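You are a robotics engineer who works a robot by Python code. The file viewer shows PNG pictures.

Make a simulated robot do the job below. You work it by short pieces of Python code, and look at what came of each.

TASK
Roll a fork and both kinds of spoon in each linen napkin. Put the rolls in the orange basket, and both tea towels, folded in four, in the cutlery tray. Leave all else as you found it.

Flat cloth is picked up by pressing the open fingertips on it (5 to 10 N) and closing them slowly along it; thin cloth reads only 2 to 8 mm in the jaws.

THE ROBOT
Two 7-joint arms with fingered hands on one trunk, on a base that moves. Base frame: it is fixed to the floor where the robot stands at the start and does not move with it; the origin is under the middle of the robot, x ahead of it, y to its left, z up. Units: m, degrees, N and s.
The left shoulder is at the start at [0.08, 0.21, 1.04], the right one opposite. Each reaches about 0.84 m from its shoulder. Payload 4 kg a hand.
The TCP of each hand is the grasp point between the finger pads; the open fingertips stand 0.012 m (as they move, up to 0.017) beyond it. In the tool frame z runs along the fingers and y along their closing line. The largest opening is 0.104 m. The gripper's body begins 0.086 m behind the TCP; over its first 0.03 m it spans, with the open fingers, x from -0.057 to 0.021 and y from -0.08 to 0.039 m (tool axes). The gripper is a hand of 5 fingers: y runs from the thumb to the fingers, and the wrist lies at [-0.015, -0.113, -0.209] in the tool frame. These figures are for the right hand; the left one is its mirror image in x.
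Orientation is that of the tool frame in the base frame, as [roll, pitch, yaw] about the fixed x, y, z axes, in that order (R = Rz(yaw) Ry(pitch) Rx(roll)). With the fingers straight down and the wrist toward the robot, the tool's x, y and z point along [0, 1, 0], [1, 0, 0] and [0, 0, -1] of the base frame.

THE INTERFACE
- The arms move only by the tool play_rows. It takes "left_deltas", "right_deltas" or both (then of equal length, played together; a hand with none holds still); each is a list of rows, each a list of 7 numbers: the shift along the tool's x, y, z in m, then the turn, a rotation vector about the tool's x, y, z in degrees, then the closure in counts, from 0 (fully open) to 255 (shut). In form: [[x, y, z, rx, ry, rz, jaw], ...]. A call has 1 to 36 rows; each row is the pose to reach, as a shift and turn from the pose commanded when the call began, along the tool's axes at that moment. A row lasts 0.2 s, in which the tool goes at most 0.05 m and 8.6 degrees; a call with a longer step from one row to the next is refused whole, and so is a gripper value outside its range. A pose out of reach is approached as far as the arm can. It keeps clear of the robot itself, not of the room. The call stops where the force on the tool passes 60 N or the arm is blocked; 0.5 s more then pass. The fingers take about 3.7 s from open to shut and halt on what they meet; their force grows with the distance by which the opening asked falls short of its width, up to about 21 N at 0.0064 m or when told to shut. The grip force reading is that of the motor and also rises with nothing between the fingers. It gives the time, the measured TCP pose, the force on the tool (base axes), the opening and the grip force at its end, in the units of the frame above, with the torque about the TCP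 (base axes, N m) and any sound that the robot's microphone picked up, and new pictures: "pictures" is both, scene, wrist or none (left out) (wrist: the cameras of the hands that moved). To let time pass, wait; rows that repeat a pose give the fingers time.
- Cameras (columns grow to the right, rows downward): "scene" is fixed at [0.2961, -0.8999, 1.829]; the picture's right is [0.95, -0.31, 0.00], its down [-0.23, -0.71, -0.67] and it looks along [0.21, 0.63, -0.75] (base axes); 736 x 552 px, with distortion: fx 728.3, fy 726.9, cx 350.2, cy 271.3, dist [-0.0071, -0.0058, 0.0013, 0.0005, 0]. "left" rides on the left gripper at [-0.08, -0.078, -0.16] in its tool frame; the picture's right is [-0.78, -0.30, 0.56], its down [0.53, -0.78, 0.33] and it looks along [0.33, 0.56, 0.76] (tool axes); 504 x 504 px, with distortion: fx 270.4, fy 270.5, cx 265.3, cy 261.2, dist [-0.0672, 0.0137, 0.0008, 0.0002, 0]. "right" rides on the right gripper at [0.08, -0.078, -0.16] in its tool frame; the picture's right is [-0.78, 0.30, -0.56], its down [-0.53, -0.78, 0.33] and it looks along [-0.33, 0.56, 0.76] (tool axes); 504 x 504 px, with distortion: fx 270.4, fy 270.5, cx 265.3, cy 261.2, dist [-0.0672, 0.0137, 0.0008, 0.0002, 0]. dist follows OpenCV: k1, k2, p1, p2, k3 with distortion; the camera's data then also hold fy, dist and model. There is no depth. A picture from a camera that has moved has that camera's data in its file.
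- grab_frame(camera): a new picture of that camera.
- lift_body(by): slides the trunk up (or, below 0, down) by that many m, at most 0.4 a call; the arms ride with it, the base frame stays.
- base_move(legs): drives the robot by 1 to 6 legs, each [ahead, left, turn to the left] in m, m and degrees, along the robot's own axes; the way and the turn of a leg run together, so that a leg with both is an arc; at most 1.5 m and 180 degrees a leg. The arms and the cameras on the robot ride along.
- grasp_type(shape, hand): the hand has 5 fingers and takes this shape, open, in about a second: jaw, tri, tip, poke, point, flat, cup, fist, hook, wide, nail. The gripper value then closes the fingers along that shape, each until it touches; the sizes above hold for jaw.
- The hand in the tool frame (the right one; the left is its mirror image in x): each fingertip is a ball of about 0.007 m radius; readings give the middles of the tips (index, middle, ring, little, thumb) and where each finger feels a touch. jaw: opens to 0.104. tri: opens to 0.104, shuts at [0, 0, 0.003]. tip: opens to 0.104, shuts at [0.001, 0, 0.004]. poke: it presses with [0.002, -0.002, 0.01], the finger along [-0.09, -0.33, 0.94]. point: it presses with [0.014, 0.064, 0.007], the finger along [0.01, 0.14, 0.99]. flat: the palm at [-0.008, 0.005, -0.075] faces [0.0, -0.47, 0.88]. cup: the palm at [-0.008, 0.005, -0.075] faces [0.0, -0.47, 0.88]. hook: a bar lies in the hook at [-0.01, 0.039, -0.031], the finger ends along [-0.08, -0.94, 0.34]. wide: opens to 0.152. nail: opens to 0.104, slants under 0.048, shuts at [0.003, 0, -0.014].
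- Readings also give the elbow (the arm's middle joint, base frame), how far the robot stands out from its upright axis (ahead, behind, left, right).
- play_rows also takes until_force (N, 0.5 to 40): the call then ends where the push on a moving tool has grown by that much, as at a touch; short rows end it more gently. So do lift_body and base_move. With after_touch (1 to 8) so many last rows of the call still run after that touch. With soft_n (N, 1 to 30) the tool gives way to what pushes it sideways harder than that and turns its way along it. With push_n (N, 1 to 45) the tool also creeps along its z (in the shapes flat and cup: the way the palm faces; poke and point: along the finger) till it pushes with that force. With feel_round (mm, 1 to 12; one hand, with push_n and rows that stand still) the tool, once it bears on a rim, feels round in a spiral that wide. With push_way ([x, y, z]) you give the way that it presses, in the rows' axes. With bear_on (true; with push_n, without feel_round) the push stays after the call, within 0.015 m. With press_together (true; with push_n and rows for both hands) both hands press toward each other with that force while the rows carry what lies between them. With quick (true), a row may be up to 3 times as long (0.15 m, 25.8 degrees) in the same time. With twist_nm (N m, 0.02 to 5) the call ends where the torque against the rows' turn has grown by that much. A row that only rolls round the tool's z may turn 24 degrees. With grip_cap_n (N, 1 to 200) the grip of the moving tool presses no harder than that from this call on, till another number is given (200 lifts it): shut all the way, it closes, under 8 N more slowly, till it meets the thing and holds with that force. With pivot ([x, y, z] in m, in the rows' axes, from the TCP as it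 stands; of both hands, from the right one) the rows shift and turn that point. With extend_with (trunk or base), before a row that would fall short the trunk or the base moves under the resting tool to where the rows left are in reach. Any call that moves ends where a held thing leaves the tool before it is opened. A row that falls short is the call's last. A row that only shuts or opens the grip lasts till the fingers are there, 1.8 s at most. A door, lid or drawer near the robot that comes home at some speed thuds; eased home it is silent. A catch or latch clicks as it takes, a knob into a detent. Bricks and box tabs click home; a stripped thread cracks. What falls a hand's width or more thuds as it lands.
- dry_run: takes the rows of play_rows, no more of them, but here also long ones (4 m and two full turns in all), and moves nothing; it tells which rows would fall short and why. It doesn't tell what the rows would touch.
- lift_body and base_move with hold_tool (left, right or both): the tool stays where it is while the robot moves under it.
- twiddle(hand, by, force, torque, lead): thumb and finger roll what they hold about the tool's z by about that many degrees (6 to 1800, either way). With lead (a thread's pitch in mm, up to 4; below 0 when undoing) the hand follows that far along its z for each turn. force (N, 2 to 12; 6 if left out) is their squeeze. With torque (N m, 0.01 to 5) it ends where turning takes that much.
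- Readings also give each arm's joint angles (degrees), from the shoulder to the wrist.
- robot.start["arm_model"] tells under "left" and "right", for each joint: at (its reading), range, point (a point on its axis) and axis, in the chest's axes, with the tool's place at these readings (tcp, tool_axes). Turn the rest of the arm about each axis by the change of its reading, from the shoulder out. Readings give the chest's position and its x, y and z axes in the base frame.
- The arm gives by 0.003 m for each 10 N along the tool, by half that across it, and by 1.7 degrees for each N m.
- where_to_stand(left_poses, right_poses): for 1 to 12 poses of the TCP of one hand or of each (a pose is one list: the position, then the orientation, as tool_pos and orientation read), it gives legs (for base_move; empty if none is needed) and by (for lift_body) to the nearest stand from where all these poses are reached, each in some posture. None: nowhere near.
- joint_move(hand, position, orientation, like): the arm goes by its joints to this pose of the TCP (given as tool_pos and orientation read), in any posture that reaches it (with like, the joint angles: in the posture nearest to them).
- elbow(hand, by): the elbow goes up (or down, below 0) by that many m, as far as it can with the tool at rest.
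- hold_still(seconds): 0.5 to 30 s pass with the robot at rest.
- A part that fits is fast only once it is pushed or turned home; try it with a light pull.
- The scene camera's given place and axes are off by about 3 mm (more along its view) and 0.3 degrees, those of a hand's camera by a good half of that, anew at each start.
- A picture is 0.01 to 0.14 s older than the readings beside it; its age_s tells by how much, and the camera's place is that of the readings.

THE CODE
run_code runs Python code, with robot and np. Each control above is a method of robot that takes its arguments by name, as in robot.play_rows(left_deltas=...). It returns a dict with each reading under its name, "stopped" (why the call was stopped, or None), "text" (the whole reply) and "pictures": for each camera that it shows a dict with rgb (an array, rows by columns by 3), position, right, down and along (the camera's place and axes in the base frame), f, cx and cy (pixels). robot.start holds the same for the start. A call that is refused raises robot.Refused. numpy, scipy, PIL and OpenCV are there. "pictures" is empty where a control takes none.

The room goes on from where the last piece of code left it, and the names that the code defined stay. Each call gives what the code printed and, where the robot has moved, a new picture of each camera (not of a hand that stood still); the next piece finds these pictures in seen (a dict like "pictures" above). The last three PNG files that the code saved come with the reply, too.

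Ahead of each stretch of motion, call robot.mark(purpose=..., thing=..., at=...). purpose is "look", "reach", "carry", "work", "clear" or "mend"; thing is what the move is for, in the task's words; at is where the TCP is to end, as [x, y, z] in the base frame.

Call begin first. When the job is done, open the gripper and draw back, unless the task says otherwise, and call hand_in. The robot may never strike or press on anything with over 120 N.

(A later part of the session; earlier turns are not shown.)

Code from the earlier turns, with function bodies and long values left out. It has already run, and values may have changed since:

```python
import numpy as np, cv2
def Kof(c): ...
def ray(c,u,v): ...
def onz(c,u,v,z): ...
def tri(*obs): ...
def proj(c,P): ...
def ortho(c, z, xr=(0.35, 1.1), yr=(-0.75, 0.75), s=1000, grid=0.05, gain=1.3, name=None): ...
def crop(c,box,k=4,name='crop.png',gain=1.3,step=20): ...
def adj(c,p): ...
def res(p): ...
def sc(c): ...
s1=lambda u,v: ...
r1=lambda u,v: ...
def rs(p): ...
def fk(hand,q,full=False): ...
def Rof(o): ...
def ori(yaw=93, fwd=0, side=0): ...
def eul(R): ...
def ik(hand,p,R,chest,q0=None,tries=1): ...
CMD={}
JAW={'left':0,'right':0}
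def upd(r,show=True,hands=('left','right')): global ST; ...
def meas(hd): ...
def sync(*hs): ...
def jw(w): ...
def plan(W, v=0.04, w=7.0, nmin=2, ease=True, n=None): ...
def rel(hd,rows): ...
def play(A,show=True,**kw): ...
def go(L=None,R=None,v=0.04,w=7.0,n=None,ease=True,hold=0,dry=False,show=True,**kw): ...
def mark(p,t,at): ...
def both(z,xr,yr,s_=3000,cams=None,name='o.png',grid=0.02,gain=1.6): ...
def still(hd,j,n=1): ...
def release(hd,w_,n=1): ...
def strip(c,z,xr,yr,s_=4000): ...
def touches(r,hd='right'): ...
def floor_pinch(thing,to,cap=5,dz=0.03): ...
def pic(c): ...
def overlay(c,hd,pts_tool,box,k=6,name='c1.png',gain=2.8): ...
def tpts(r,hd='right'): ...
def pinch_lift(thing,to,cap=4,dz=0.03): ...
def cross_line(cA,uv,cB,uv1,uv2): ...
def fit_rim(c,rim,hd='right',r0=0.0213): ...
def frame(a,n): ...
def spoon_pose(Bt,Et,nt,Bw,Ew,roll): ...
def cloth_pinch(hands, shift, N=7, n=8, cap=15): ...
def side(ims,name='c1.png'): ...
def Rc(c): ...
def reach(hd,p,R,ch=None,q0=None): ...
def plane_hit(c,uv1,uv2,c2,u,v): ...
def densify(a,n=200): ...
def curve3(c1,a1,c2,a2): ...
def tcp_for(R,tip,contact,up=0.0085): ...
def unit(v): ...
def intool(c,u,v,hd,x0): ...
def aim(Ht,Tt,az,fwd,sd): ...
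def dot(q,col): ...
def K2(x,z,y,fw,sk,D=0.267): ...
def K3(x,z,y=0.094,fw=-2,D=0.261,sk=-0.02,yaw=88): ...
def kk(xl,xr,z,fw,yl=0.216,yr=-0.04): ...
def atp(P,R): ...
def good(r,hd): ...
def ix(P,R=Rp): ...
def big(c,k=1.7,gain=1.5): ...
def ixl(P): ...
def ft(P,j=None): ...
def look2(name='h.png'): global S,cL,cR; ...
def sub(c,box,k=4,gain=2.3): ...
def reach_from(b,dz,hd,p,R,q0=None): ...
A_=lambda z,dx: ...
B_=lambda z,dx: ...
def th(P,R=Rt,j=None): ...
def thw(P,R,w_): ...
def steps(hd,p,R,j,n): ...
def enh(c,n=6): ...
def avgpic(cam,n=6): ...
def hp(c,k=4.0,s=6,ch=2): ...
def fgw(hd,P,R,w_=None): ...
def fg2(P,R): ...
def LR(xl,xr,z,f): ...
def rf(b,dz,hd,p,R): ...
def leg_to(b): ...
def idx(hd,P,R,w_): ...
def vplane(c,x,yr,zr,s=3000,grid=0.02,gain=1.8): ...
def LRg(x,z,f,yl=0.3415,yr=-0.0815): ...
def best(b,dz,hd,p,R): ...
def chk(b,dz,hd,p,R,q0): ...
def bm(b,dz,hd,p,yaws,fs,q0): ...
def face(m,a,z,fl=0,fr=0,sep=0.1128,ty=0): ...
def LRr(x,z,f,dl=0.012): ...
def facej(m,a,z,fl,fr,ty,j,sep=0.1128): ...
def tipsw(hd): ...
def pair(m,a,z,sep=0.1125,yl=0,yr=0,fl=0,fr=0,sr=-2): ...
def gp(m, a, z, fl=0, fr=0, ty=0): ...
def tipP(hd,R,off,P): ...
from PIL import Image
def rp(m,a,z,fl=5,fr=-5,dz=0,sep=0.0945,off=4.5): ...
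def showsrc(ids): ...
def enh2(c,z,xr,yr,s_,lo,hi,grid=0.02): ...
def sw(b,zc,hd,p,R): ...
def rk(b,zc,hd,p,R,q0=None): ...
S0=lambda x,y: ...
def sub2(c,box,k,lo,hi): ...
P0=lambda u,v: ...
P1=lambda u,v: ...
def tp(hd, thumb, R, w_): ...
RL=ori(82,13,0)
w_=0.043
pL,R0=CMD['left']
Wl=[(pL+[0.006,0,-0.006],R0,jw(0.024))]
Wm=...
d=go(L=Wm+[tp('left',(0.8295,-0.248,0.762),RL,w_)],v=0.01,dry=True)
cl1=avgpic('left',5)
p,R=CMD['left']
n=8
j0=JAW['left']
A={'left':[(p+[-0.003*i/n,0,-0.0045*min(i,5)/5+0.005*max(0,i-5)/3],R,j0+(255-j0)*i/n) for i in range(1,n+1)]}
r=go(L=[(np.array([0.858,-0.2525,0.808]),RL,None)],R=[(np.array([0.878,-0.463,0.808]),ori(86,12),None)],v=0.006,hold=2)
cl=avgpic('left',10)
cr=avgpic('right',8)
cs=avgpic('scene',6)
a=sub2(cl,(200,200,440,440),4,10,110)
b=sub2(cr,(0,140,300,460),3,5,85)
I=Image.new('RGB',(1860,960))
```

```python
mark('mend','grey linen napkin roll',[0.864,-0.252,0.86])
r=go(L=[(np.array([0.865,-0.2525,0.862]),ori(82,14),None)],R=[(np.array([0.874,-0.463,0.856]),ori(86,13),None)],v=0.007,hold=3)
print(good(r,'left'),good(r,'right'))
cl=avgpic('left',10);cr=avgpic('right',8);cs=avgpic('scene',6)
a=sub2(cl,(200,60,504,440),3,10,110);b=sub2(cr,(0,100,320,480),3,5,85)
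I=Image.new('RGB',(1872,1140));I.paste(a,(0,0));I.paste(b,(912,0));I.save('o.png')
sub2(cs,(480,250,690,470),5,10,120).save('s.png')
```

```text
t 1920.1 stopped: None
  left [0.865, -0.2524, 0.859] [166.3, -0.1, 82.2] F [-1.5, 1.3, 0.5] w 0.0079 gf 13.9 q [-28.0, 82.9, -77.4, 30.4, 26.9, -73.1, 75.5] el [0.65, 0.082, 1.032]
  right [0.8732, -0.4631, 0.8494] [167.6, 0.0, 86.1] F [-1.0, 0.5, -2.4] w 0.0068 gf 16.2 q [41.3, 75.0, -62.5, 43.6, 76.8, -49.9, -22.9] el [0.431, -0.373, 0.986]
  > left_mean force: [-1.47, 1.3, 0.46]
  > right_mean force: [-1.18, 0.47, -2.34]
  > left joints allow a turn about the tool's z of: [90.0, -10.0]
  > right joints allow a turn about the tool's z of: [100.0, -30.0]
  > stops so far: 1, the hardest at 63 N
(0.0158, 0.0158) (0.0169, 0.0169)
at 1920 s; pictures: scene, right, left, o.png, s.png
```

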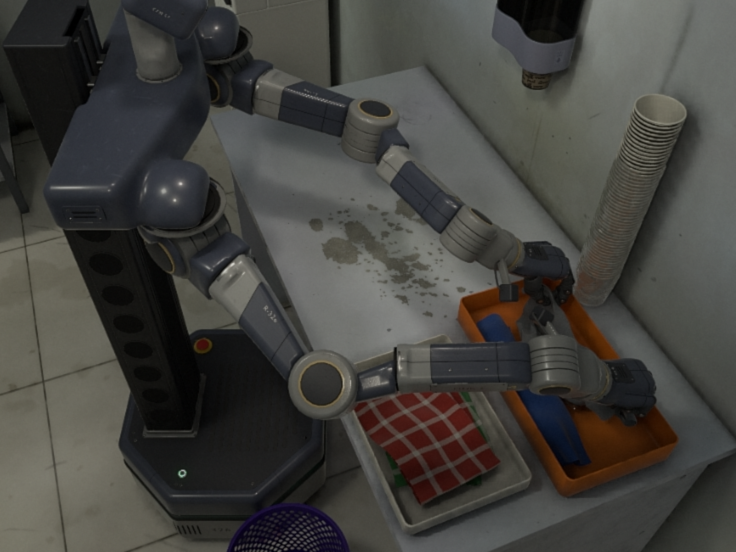

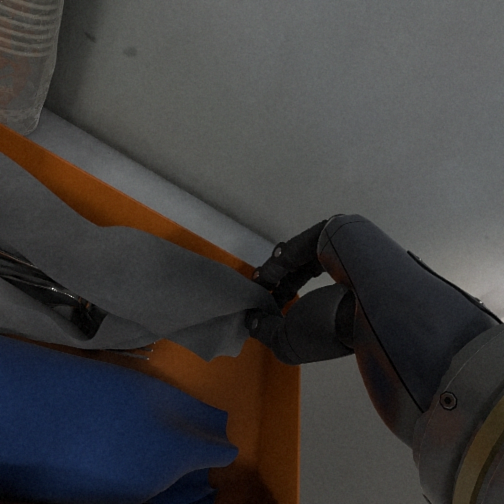

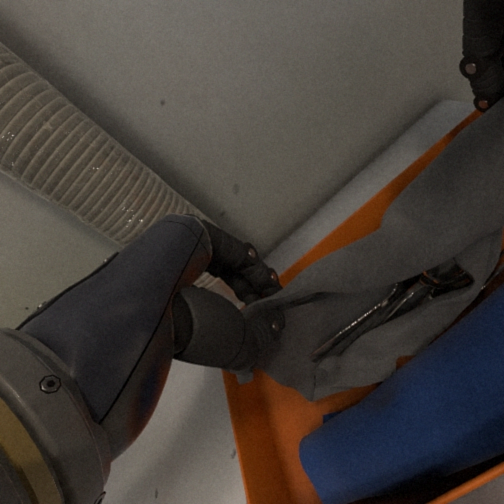

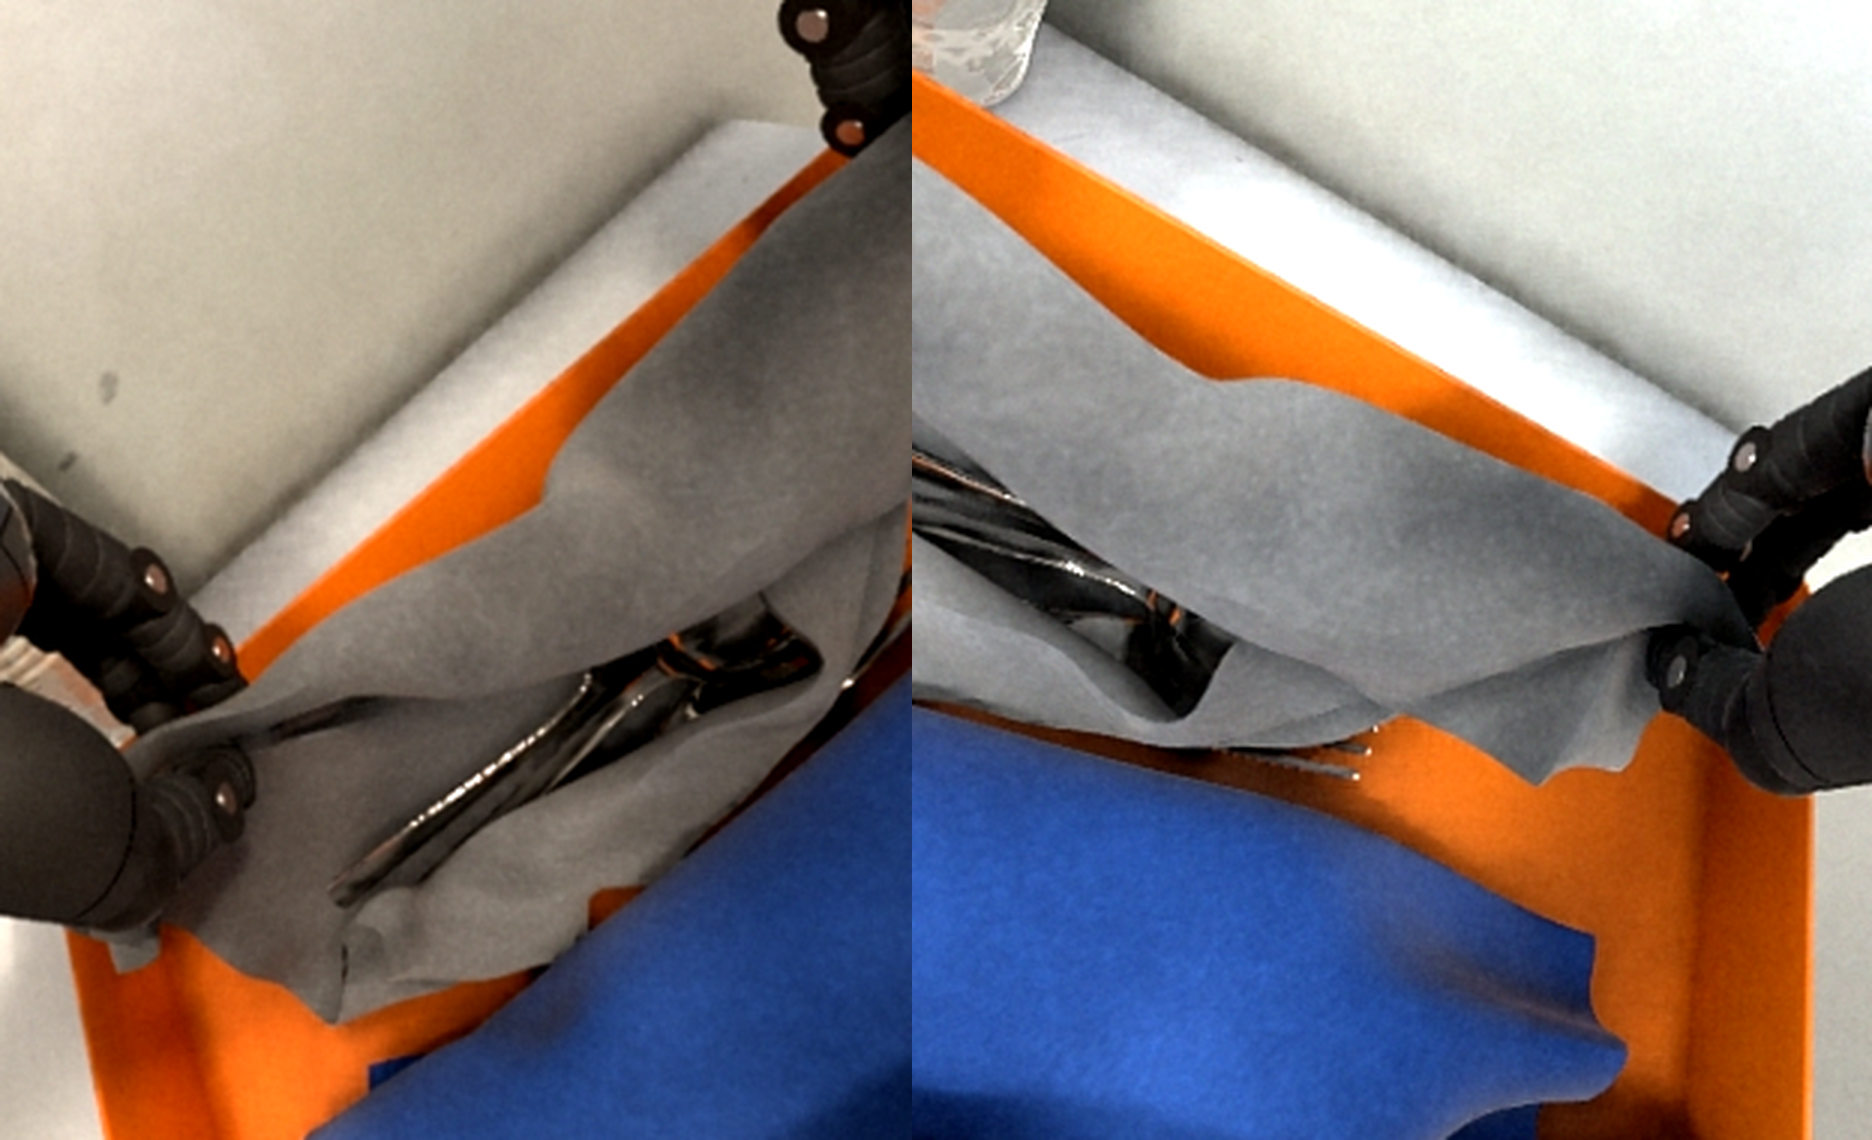

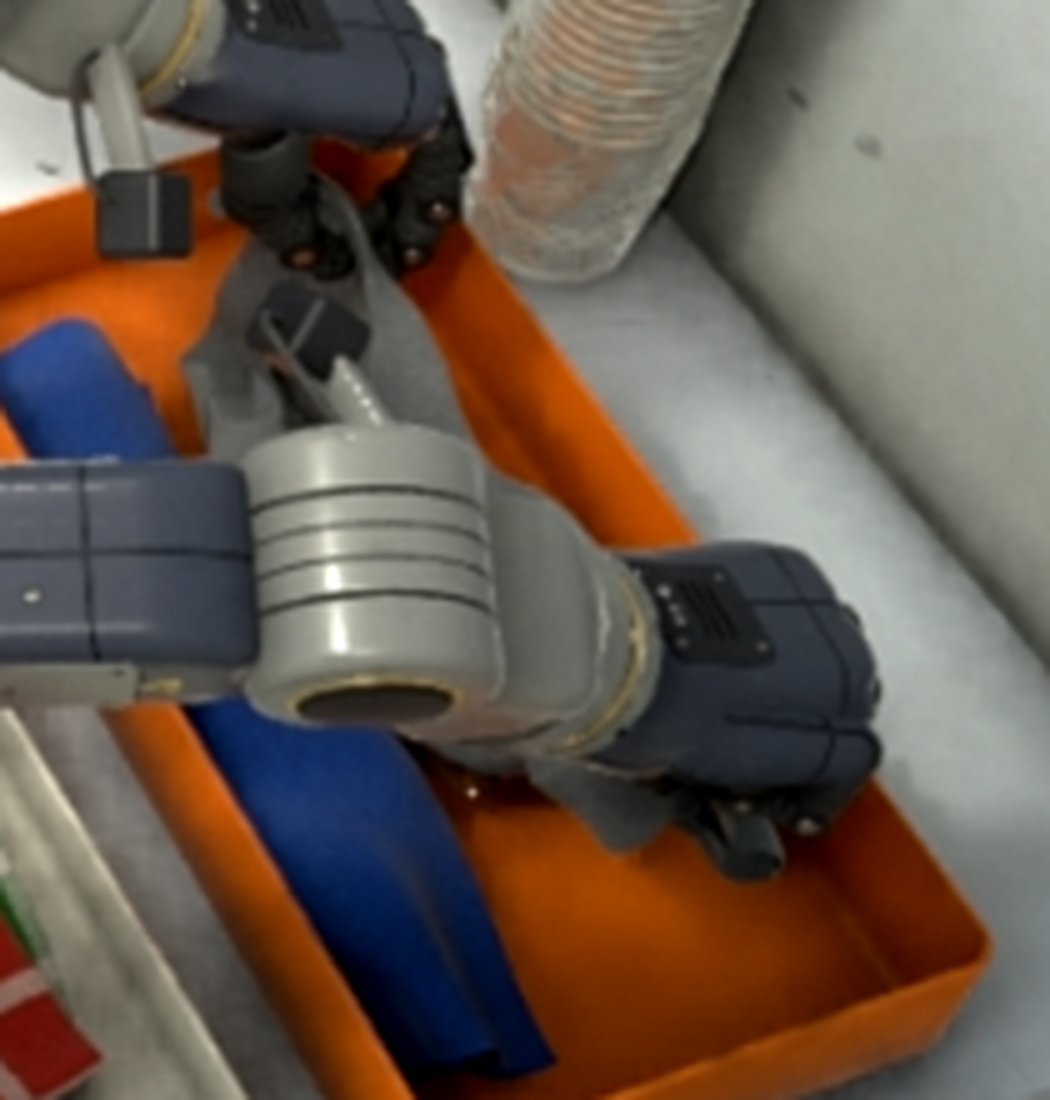

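```python
cl=avgpic('left',24);cr=avgpic('right',24)
sub2(cl,(290,240,504,420),8,5,100).save('o.png')
sub2(cr,(0,230,200,380),8,0,75).save('s.png')
a=enh2(cl,0.76,(0.78,0.94),(-0.44,-0.18),6000,5,100,0.02);b=enh2(cr,0.76,(0.78,0.94),(-0.44,-0.18),6000,0,75,0.02)
I=Image.new('RGB',(1560,1920));I.paste(a,(0,0));I.paste(b,(0,960));I.save('c.png')
```

```text
at 1920 s; pictures: o.png, s.png, c.png
```

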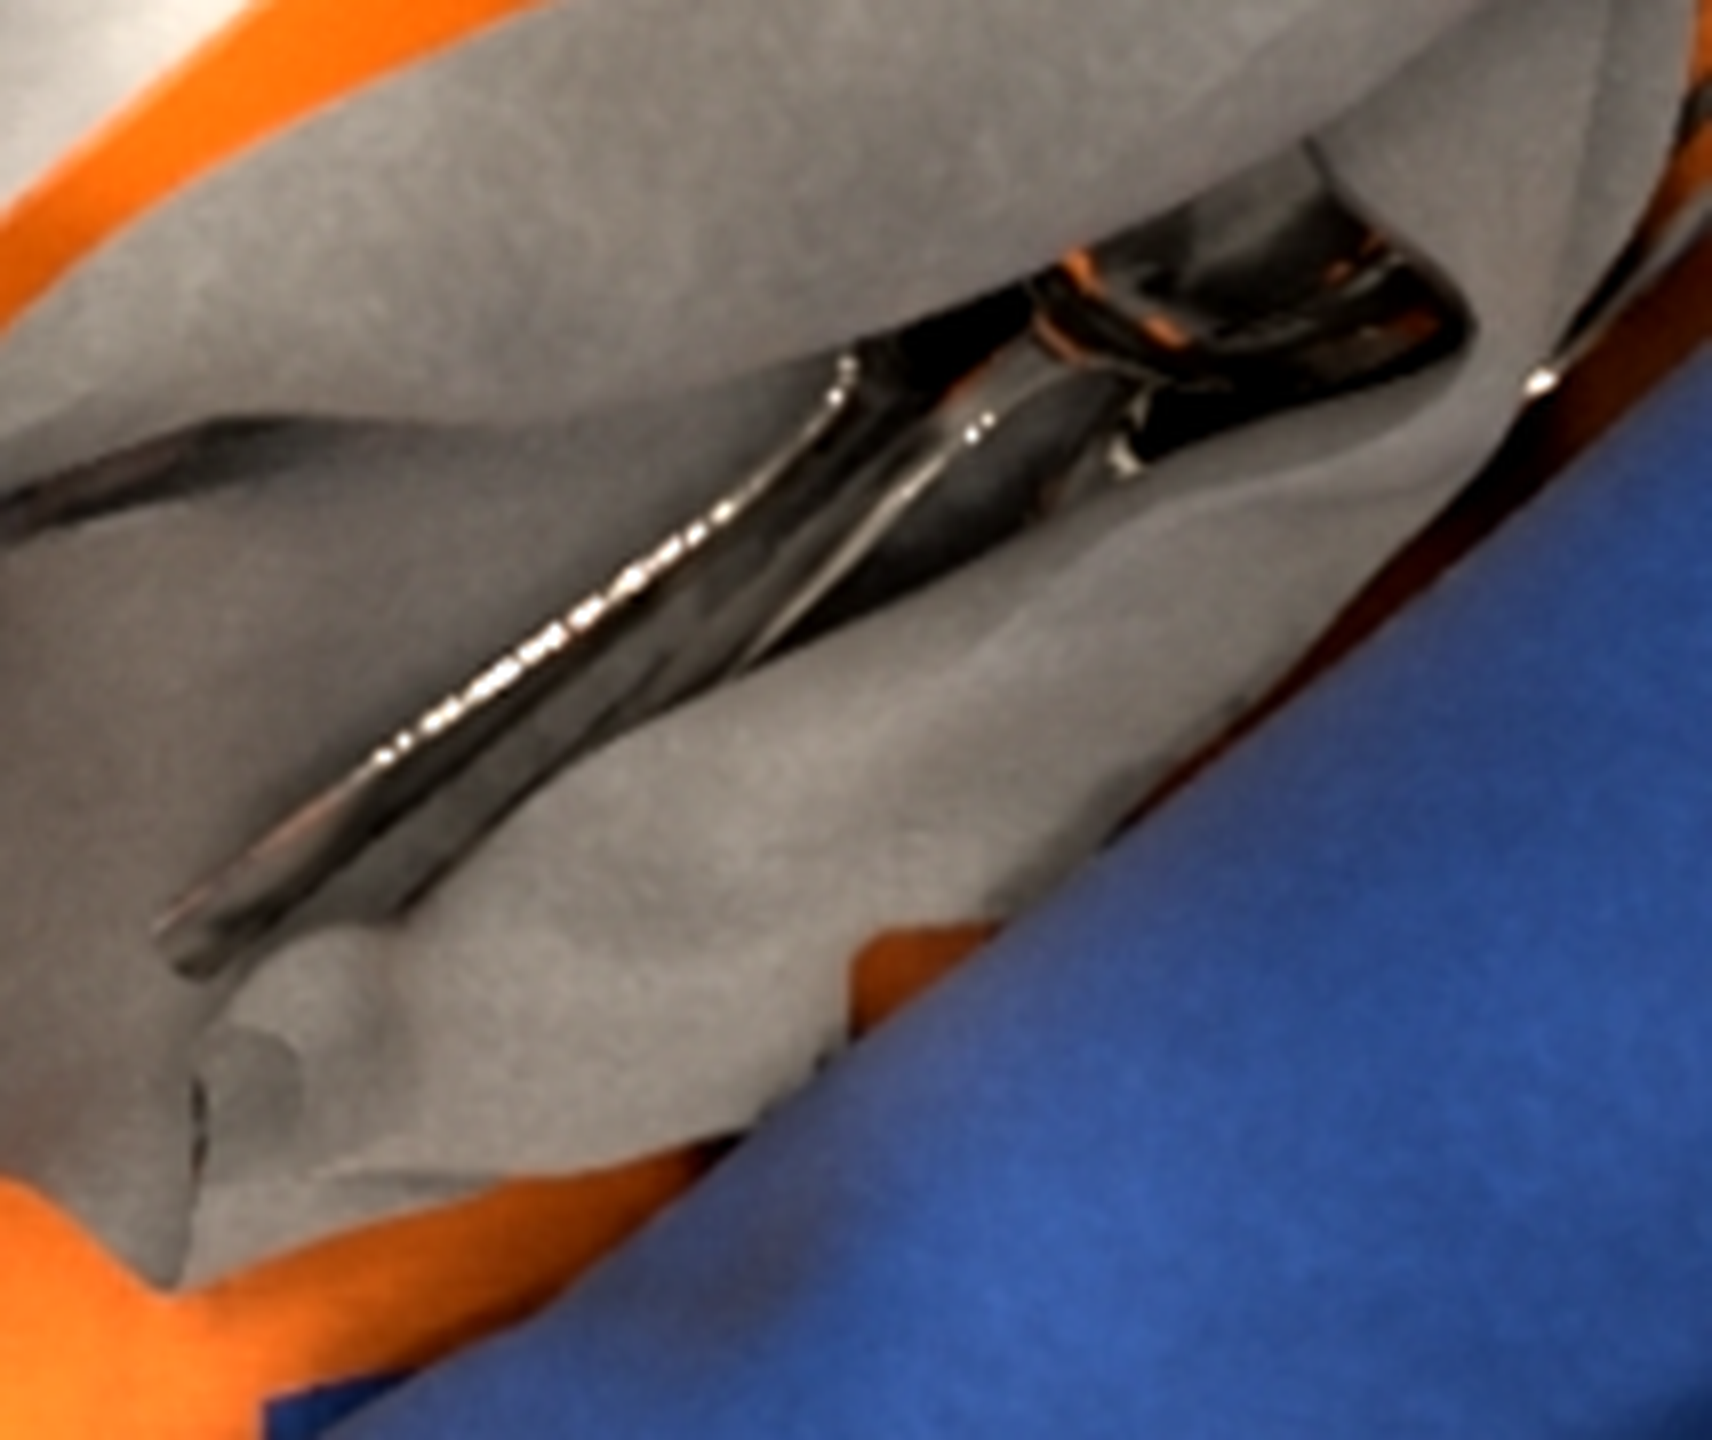

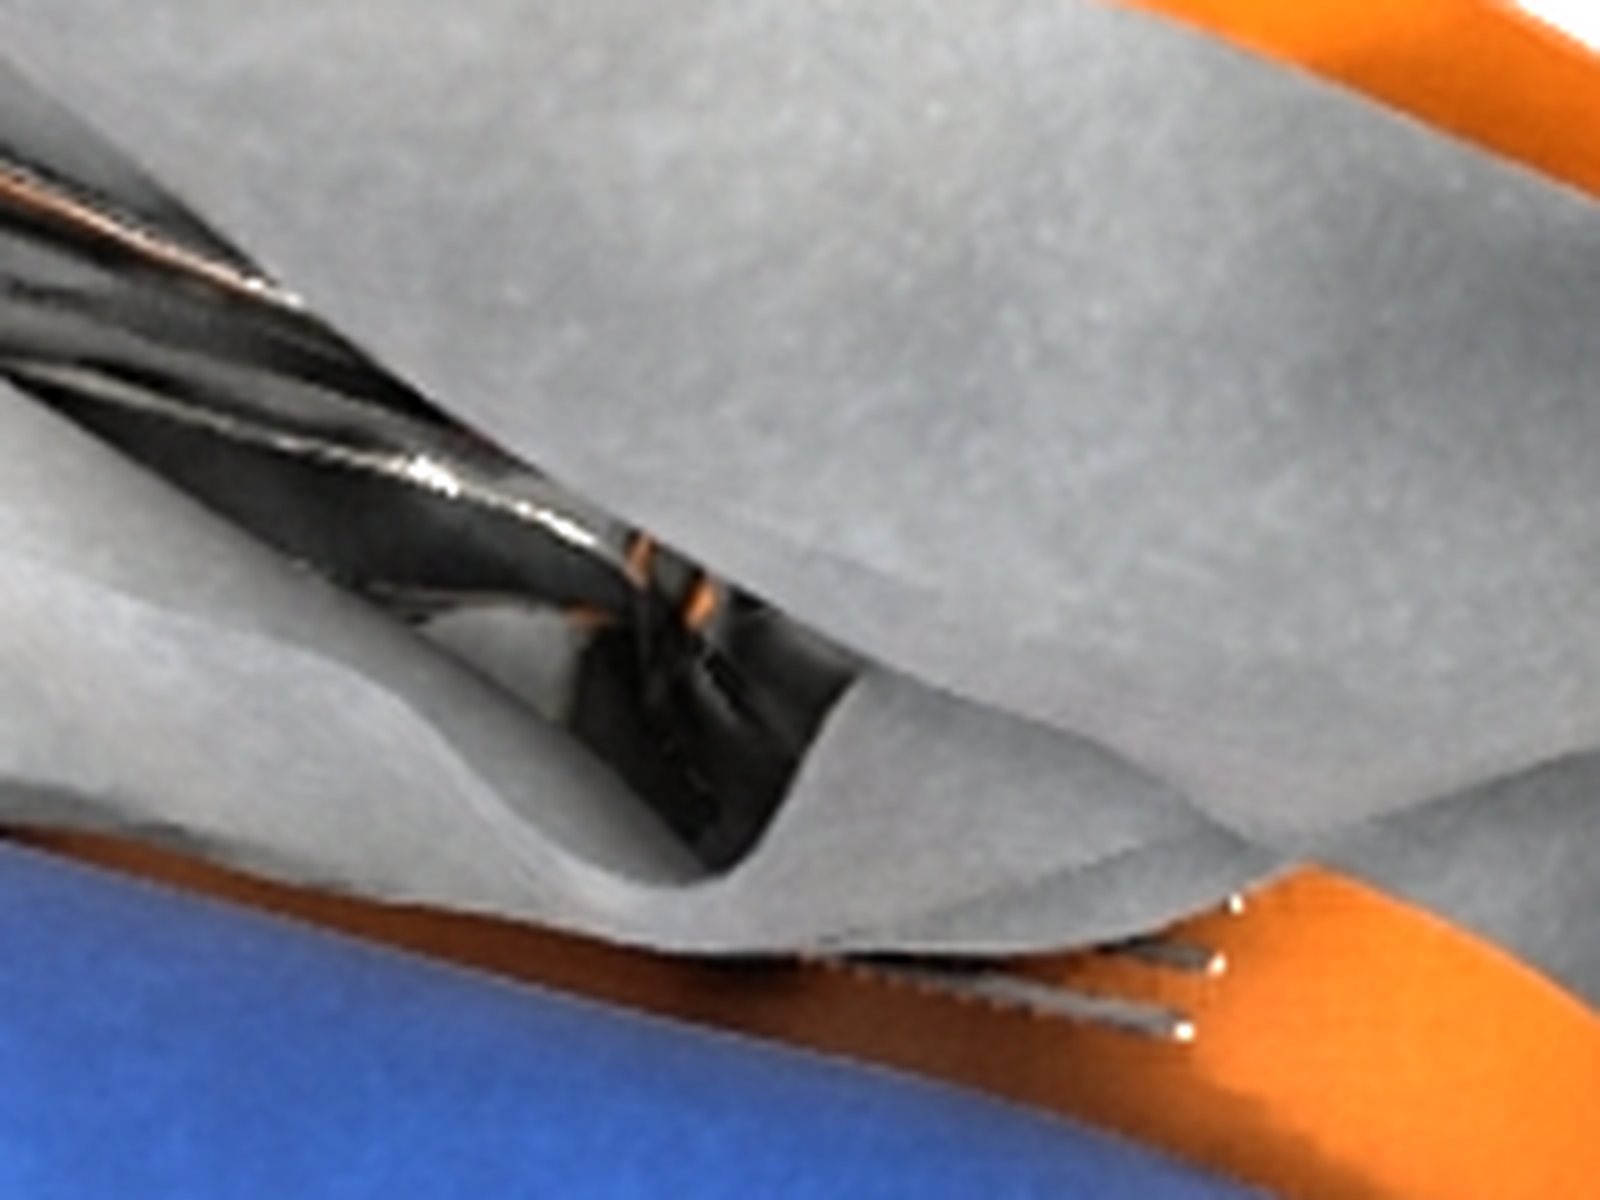

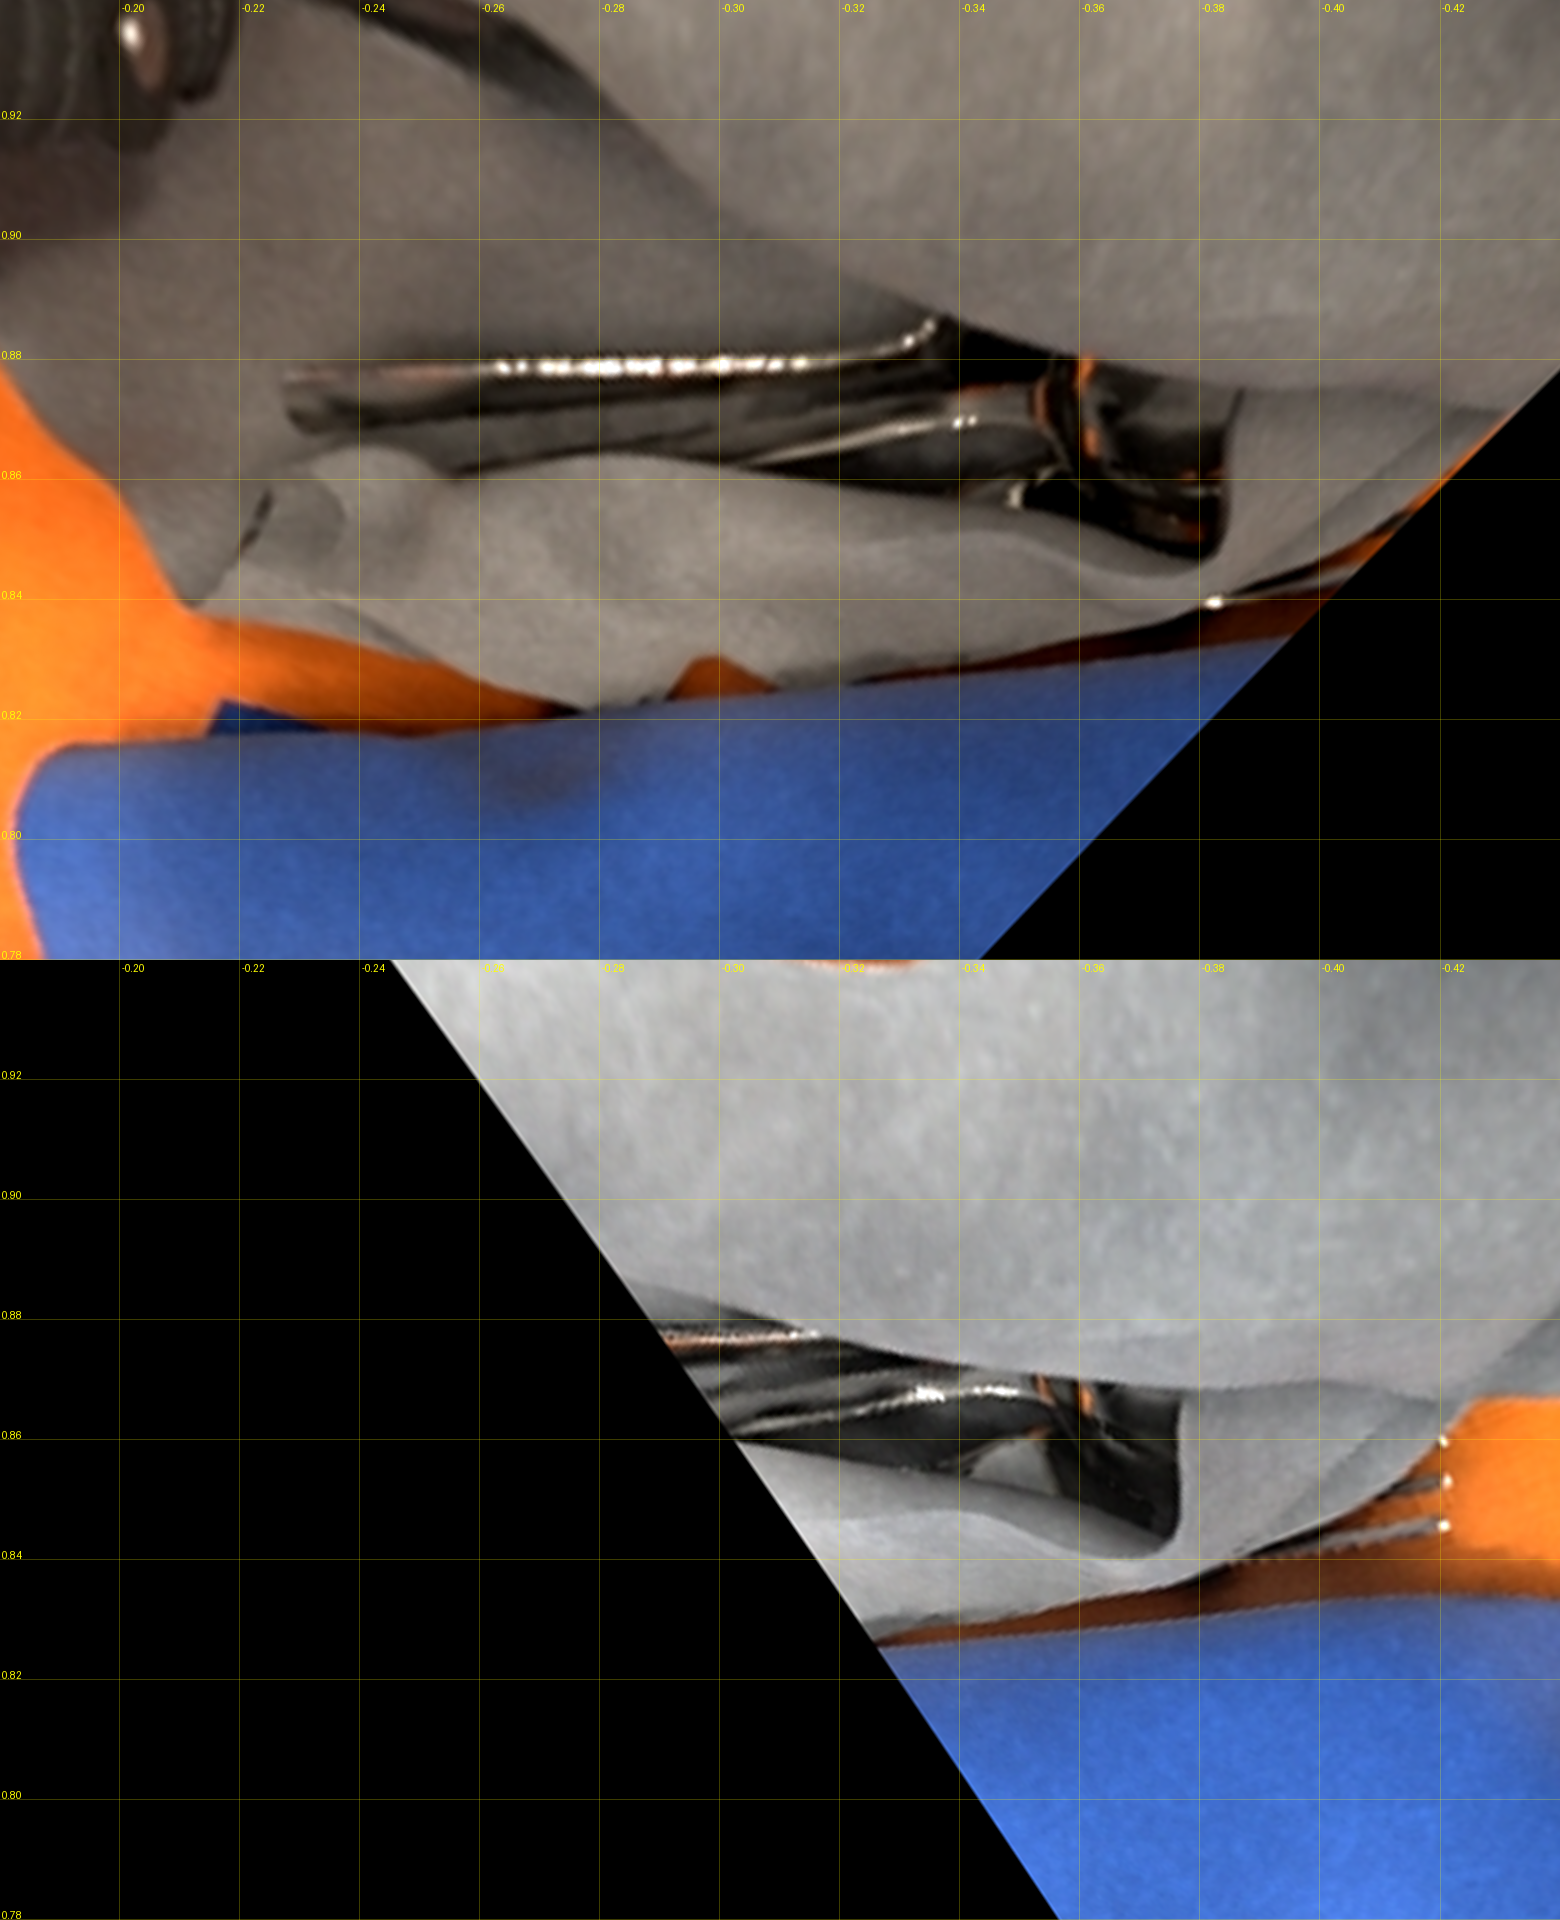

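```python
mark('mend','grey linen napkin: ease the cutlery out',[0.893,-0.256,0.885])
Lw=[(np.array([0.890,-0.254,0.866]),ori(82,18),None),(np.array([0.895,-0.256,0.886]),ori(82,19),None)]
Rw=[(np.array([0.900,-0.465,0.858]),ori(86,17),None),(np.array([0.905,-0.467,0.874]),ori(86,18),None)]
d=go(L=Lw,R=Rw,v=0.007,dry=True)
if 'every row is in reach' in d['text']:
    r=go(L=Lw,R=Rw,v=0.005,w=2,hold=2)
    print(good(r,'left'),good(r,'right'))
    cl=avgpic('left',10);cr=avgpic('right',10);cs=avgpic('scene',6)
    a=sub2(cl,(220,160,504,480),3,5,100);b=sub2(cr,(0,160,320,480),3,0,80)
    I=Image.new('RGB',(1812,960));I.paste(a,(0,0));I.paste(b,(852,0));I.save('o.png')
    a=enh2(cl,0.76,(0.78,0.95),(-0.46,-0.16),4000,5,100,0.02);b=enh2(cr,0.76,(0.78,0.95),(-0.46,-0.16),4000,0,75,0.02)
    I=Image.new('RGB',(1200,1360));I.paste(a,(0,0));I.paste(b,(0,680));I.save('c.png')
```

```text
9 rows; every row is in reach
left fingertips at the last pose, as now bent (base frame): [[0.904, -0.266, 0.883], [0.907, -0.248, 0.883], [0.874, -0.227, 0.944], [0.872, -0.215, 0.947], [0.891, -0.257, 0.881]]
right fingertips at the last pose, as now bent (base frame): [[0.915, -0.459, 0.867], [0.914, -0.478, 0.868], [0.878, -0.49, 0.928], [0.875, -0.502, 0.932], [0.899, -0.465, 0.865]]
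t 1923.0 stopped: None
  left [0.8957, -0.2559, 0.8829] [161.2, -0.2, 82.2] F [-2.7, -0.4, 0.8] w 0.0079 gf 13.7 q [-29.4, 84.7, -78.0, 24.9, 23.9, -68.8, 74.4] el [0.646, 0.076, 1.041]
  right [0.9038, -0.4673, 0.867] [162.5, 0.4, 86.3] F [-1.1, 0.4, -3.3] w 0.0068 gf 16.3 q [37.1, 75.9, -58.6, 37.5, 78.8, -45.8, -28.3] el [0.45, -0.363, 0.99]
  > left_mean force: [-2.63, -0.42, 0.82]
  > right_mean force: [-0.94, 0.41, -3.28]
  > left joints allow a turn about the tool's z of: [90.0, -10.0]
  > right joints allow a turn about the tool's z of: [100.0, -20.0]
  > stops so far: 1, the hardest at 63 N
(0.0158, 0.0158) (0.0169, 0.0169)
at 1923 s; pictures: scene, right, left, o.png, c.png
```

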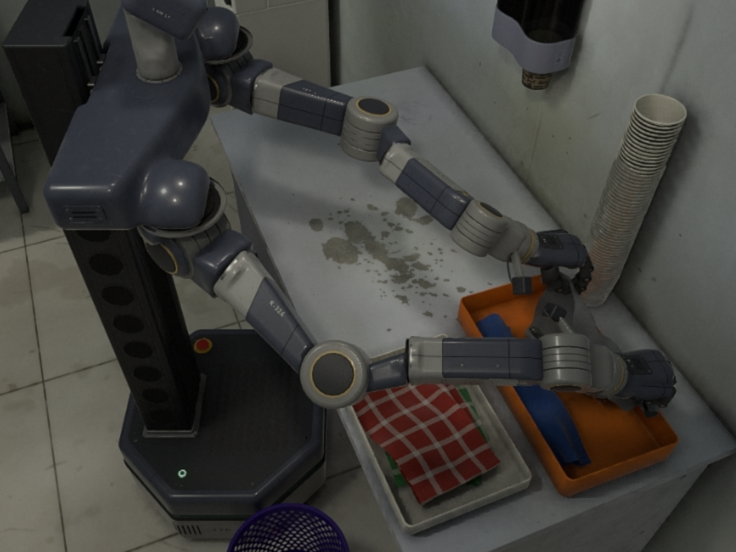

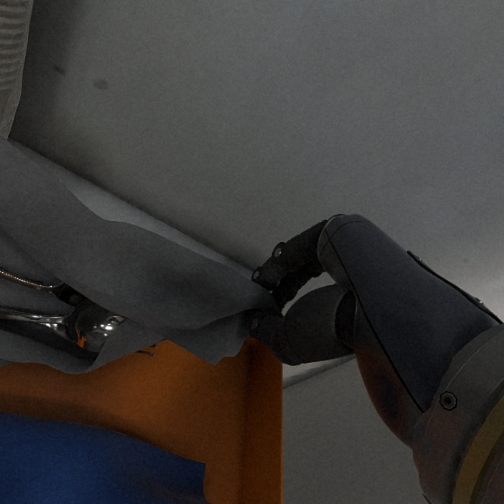

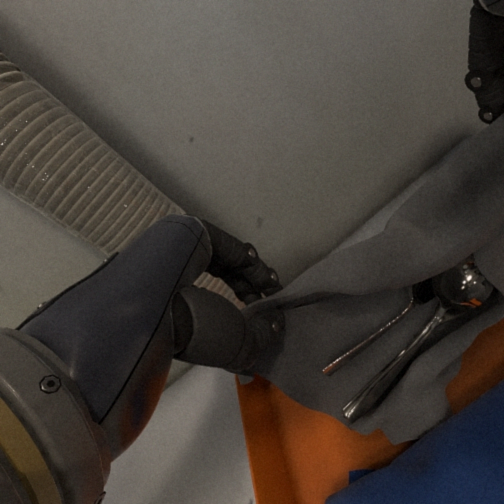

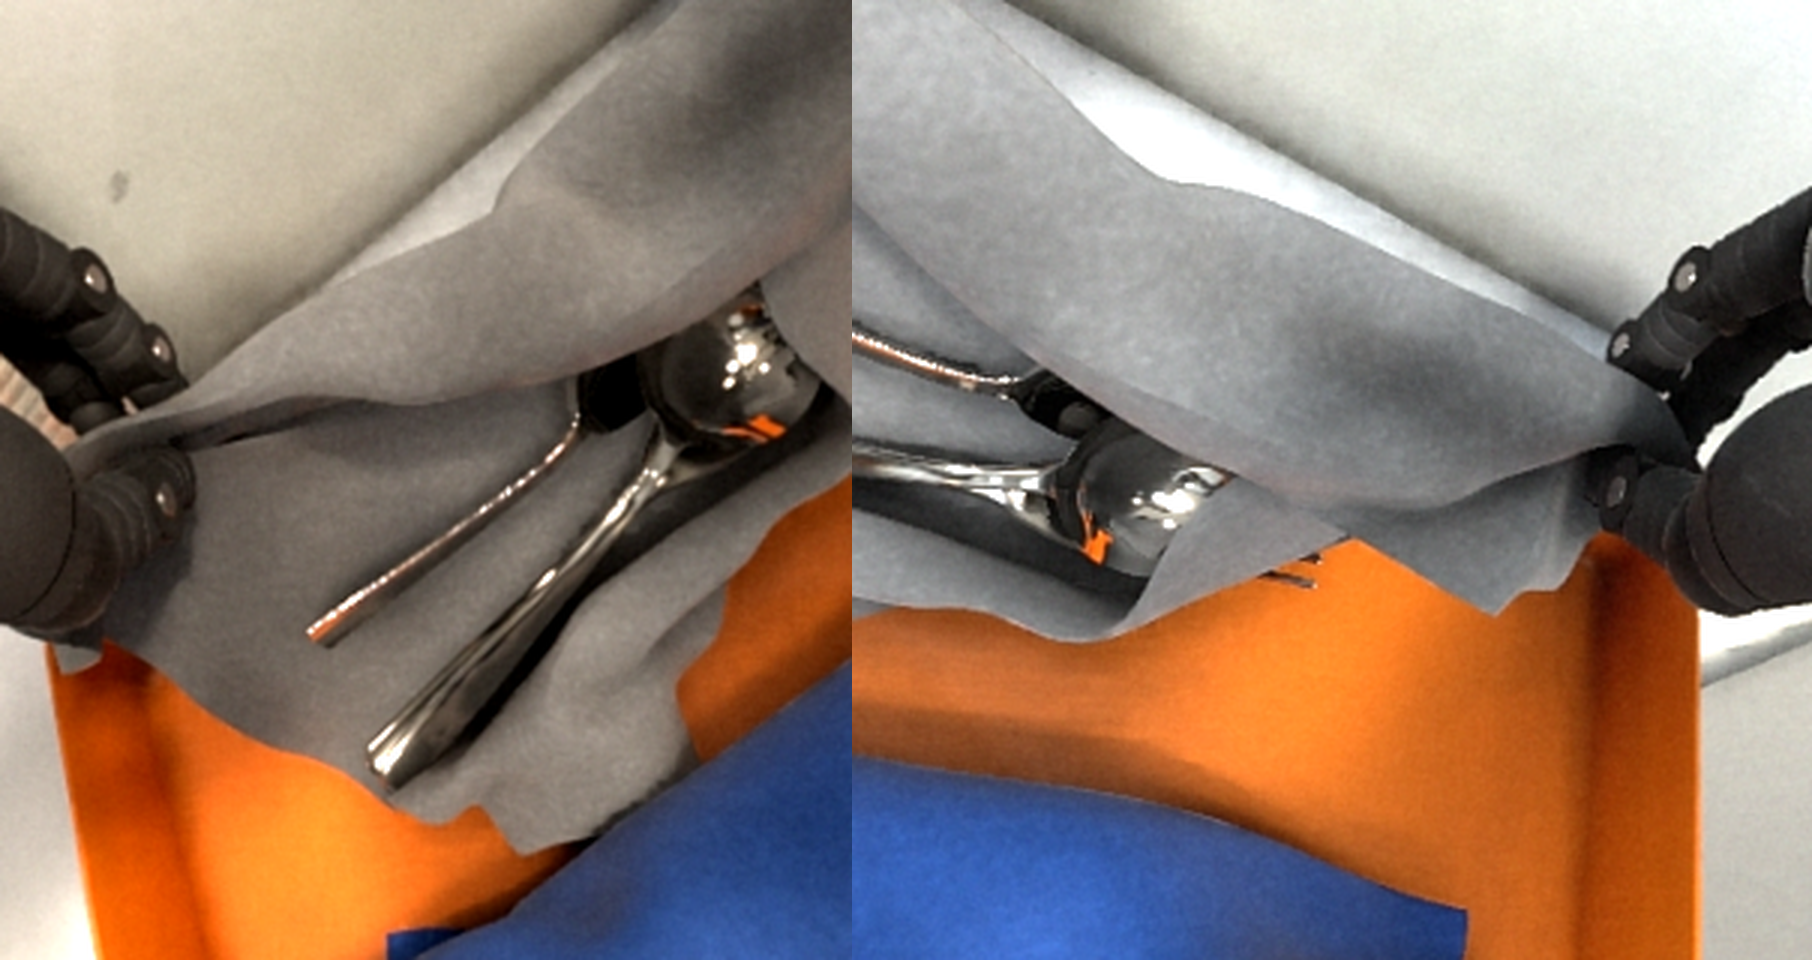

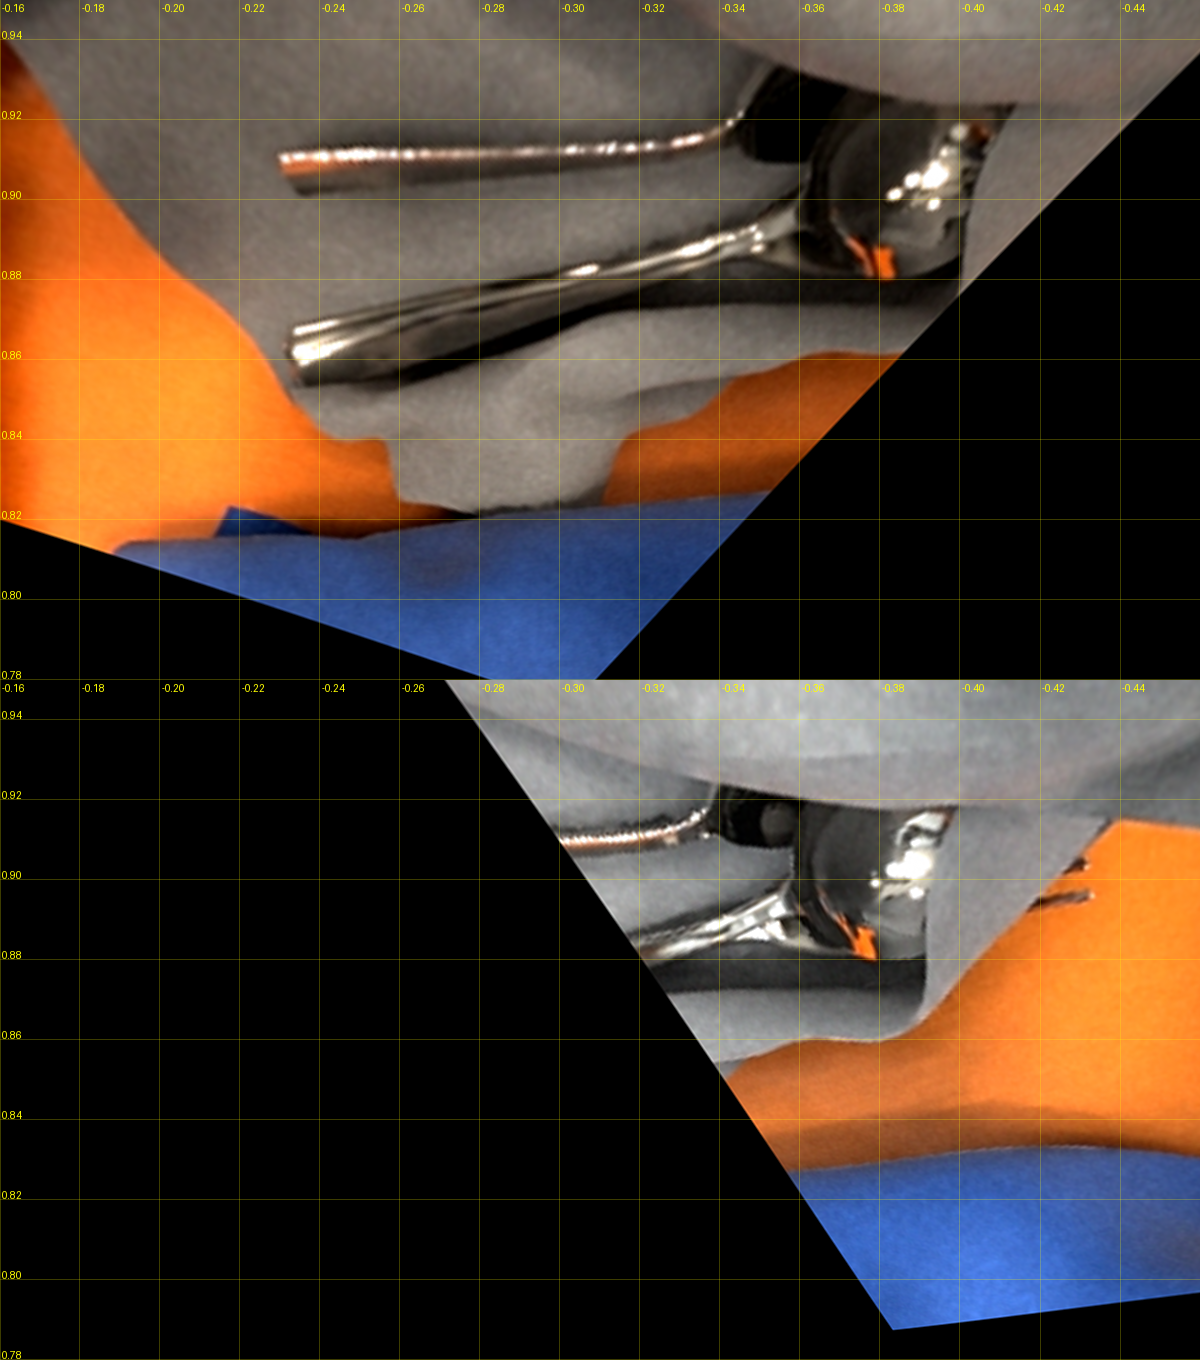

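```python
mark('mend','grey linen napkin: ease the cutlery out',[0.897,-0.28,0.915])
Lw=[(np.array([0.897,-0.275,0.912]),ori(81,25),None)]
Rw=[(np.array([0.905,-0.476,0.848]),ori(86,18),None)]
d=go(L=Lw,R=Rw,v=0.007,dry=True)
if 'every row is in reach' in d['text']:
    r=go(L=Lw,R=Rw,v=0.005,w=2,hold=2)
    print(good(r,'left'),good(r,'right'))
    def view2():
        global cl,cr,cs
        cl=avgpic('left',8);cr=avgpic('right',8);cs=avgpic('scene',4)
        a=sub2(cl,(220,184,504,504),3,5,100);b=sub2(cr,(0,184,320,504),3,0,80)
        I=Image.new('RGB',(1812,960));I.paste(a,(0,0));I.paste(b,(852,0));I.save('o.png')
        a=enh2(cl,0.76,(0.78,0.95),(-0.48,-0.16),3500,5,100,0.02);b=enh2(cr,0.76,(0.78,0.95),(-0.48,-0.16),3500,0,75,0.02)
        I=Image.new('RGB',(1120,1190));I.paste(a,(0,0));I.paste(b,(0,595));I.save('c.png')
    view2()
```

```text
7 rows; every row is in reach
left fingertips at the last pose, as now bent (base frame): [[0.906, -0.285, 0.91], [0.909, -0.267, 0.91], [0.87, -0.245, 0.967], [0.869, -0.233, 0.97], [0.894, -0.276, 0.906]]
right fingertips at the last pose, as now bent (base frame): [[0.915, -0.468, 0.841], [0.913, -0.487, 0.842], [0.878, -0.499, 0.902], [0.874, -0.511, 0.906], [0.899, -0.474, 0.839]]
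t 1925.9 stopped: None
  left [0.8976, -0.2745, 0.9088] [155.5, -0.2, 80.9] F [-0.9, 0.7, 0.5] w 0.0077 gf 14.7 q [-32.4, 86.1, -79.6, 22.0, 20.2, -66.5, 76.1] el [0.635, 0.064, 1.049]
  right [0.904, -0.4764, 0.8411] [162.5, 0.4, 86.3] F [-0.7, 0.2, -0.1] w 0.0068 gf 16.2 q [35.8, 74.1, -56.8, 33.1, 80.3, -44.0, -33.9] el [0.455, -0.357, 0.98]
  > left_mean force: [-0.9, 0.91, 0.32]
  > right_mean force: [-0.9, 0.35, -0.17]
  > left joints allow a turn about the tool's z of: [90.0, -10.0]
  > right joints allow a turn about the tool's z of: [90.0, -20.0]
  > stops so far: 1, the hardest at 63 N
(0.0158, 0.0158) (0.0169, 0.0169)
at 1926 s; pictures: scene, right, left, o.png, c.png
```

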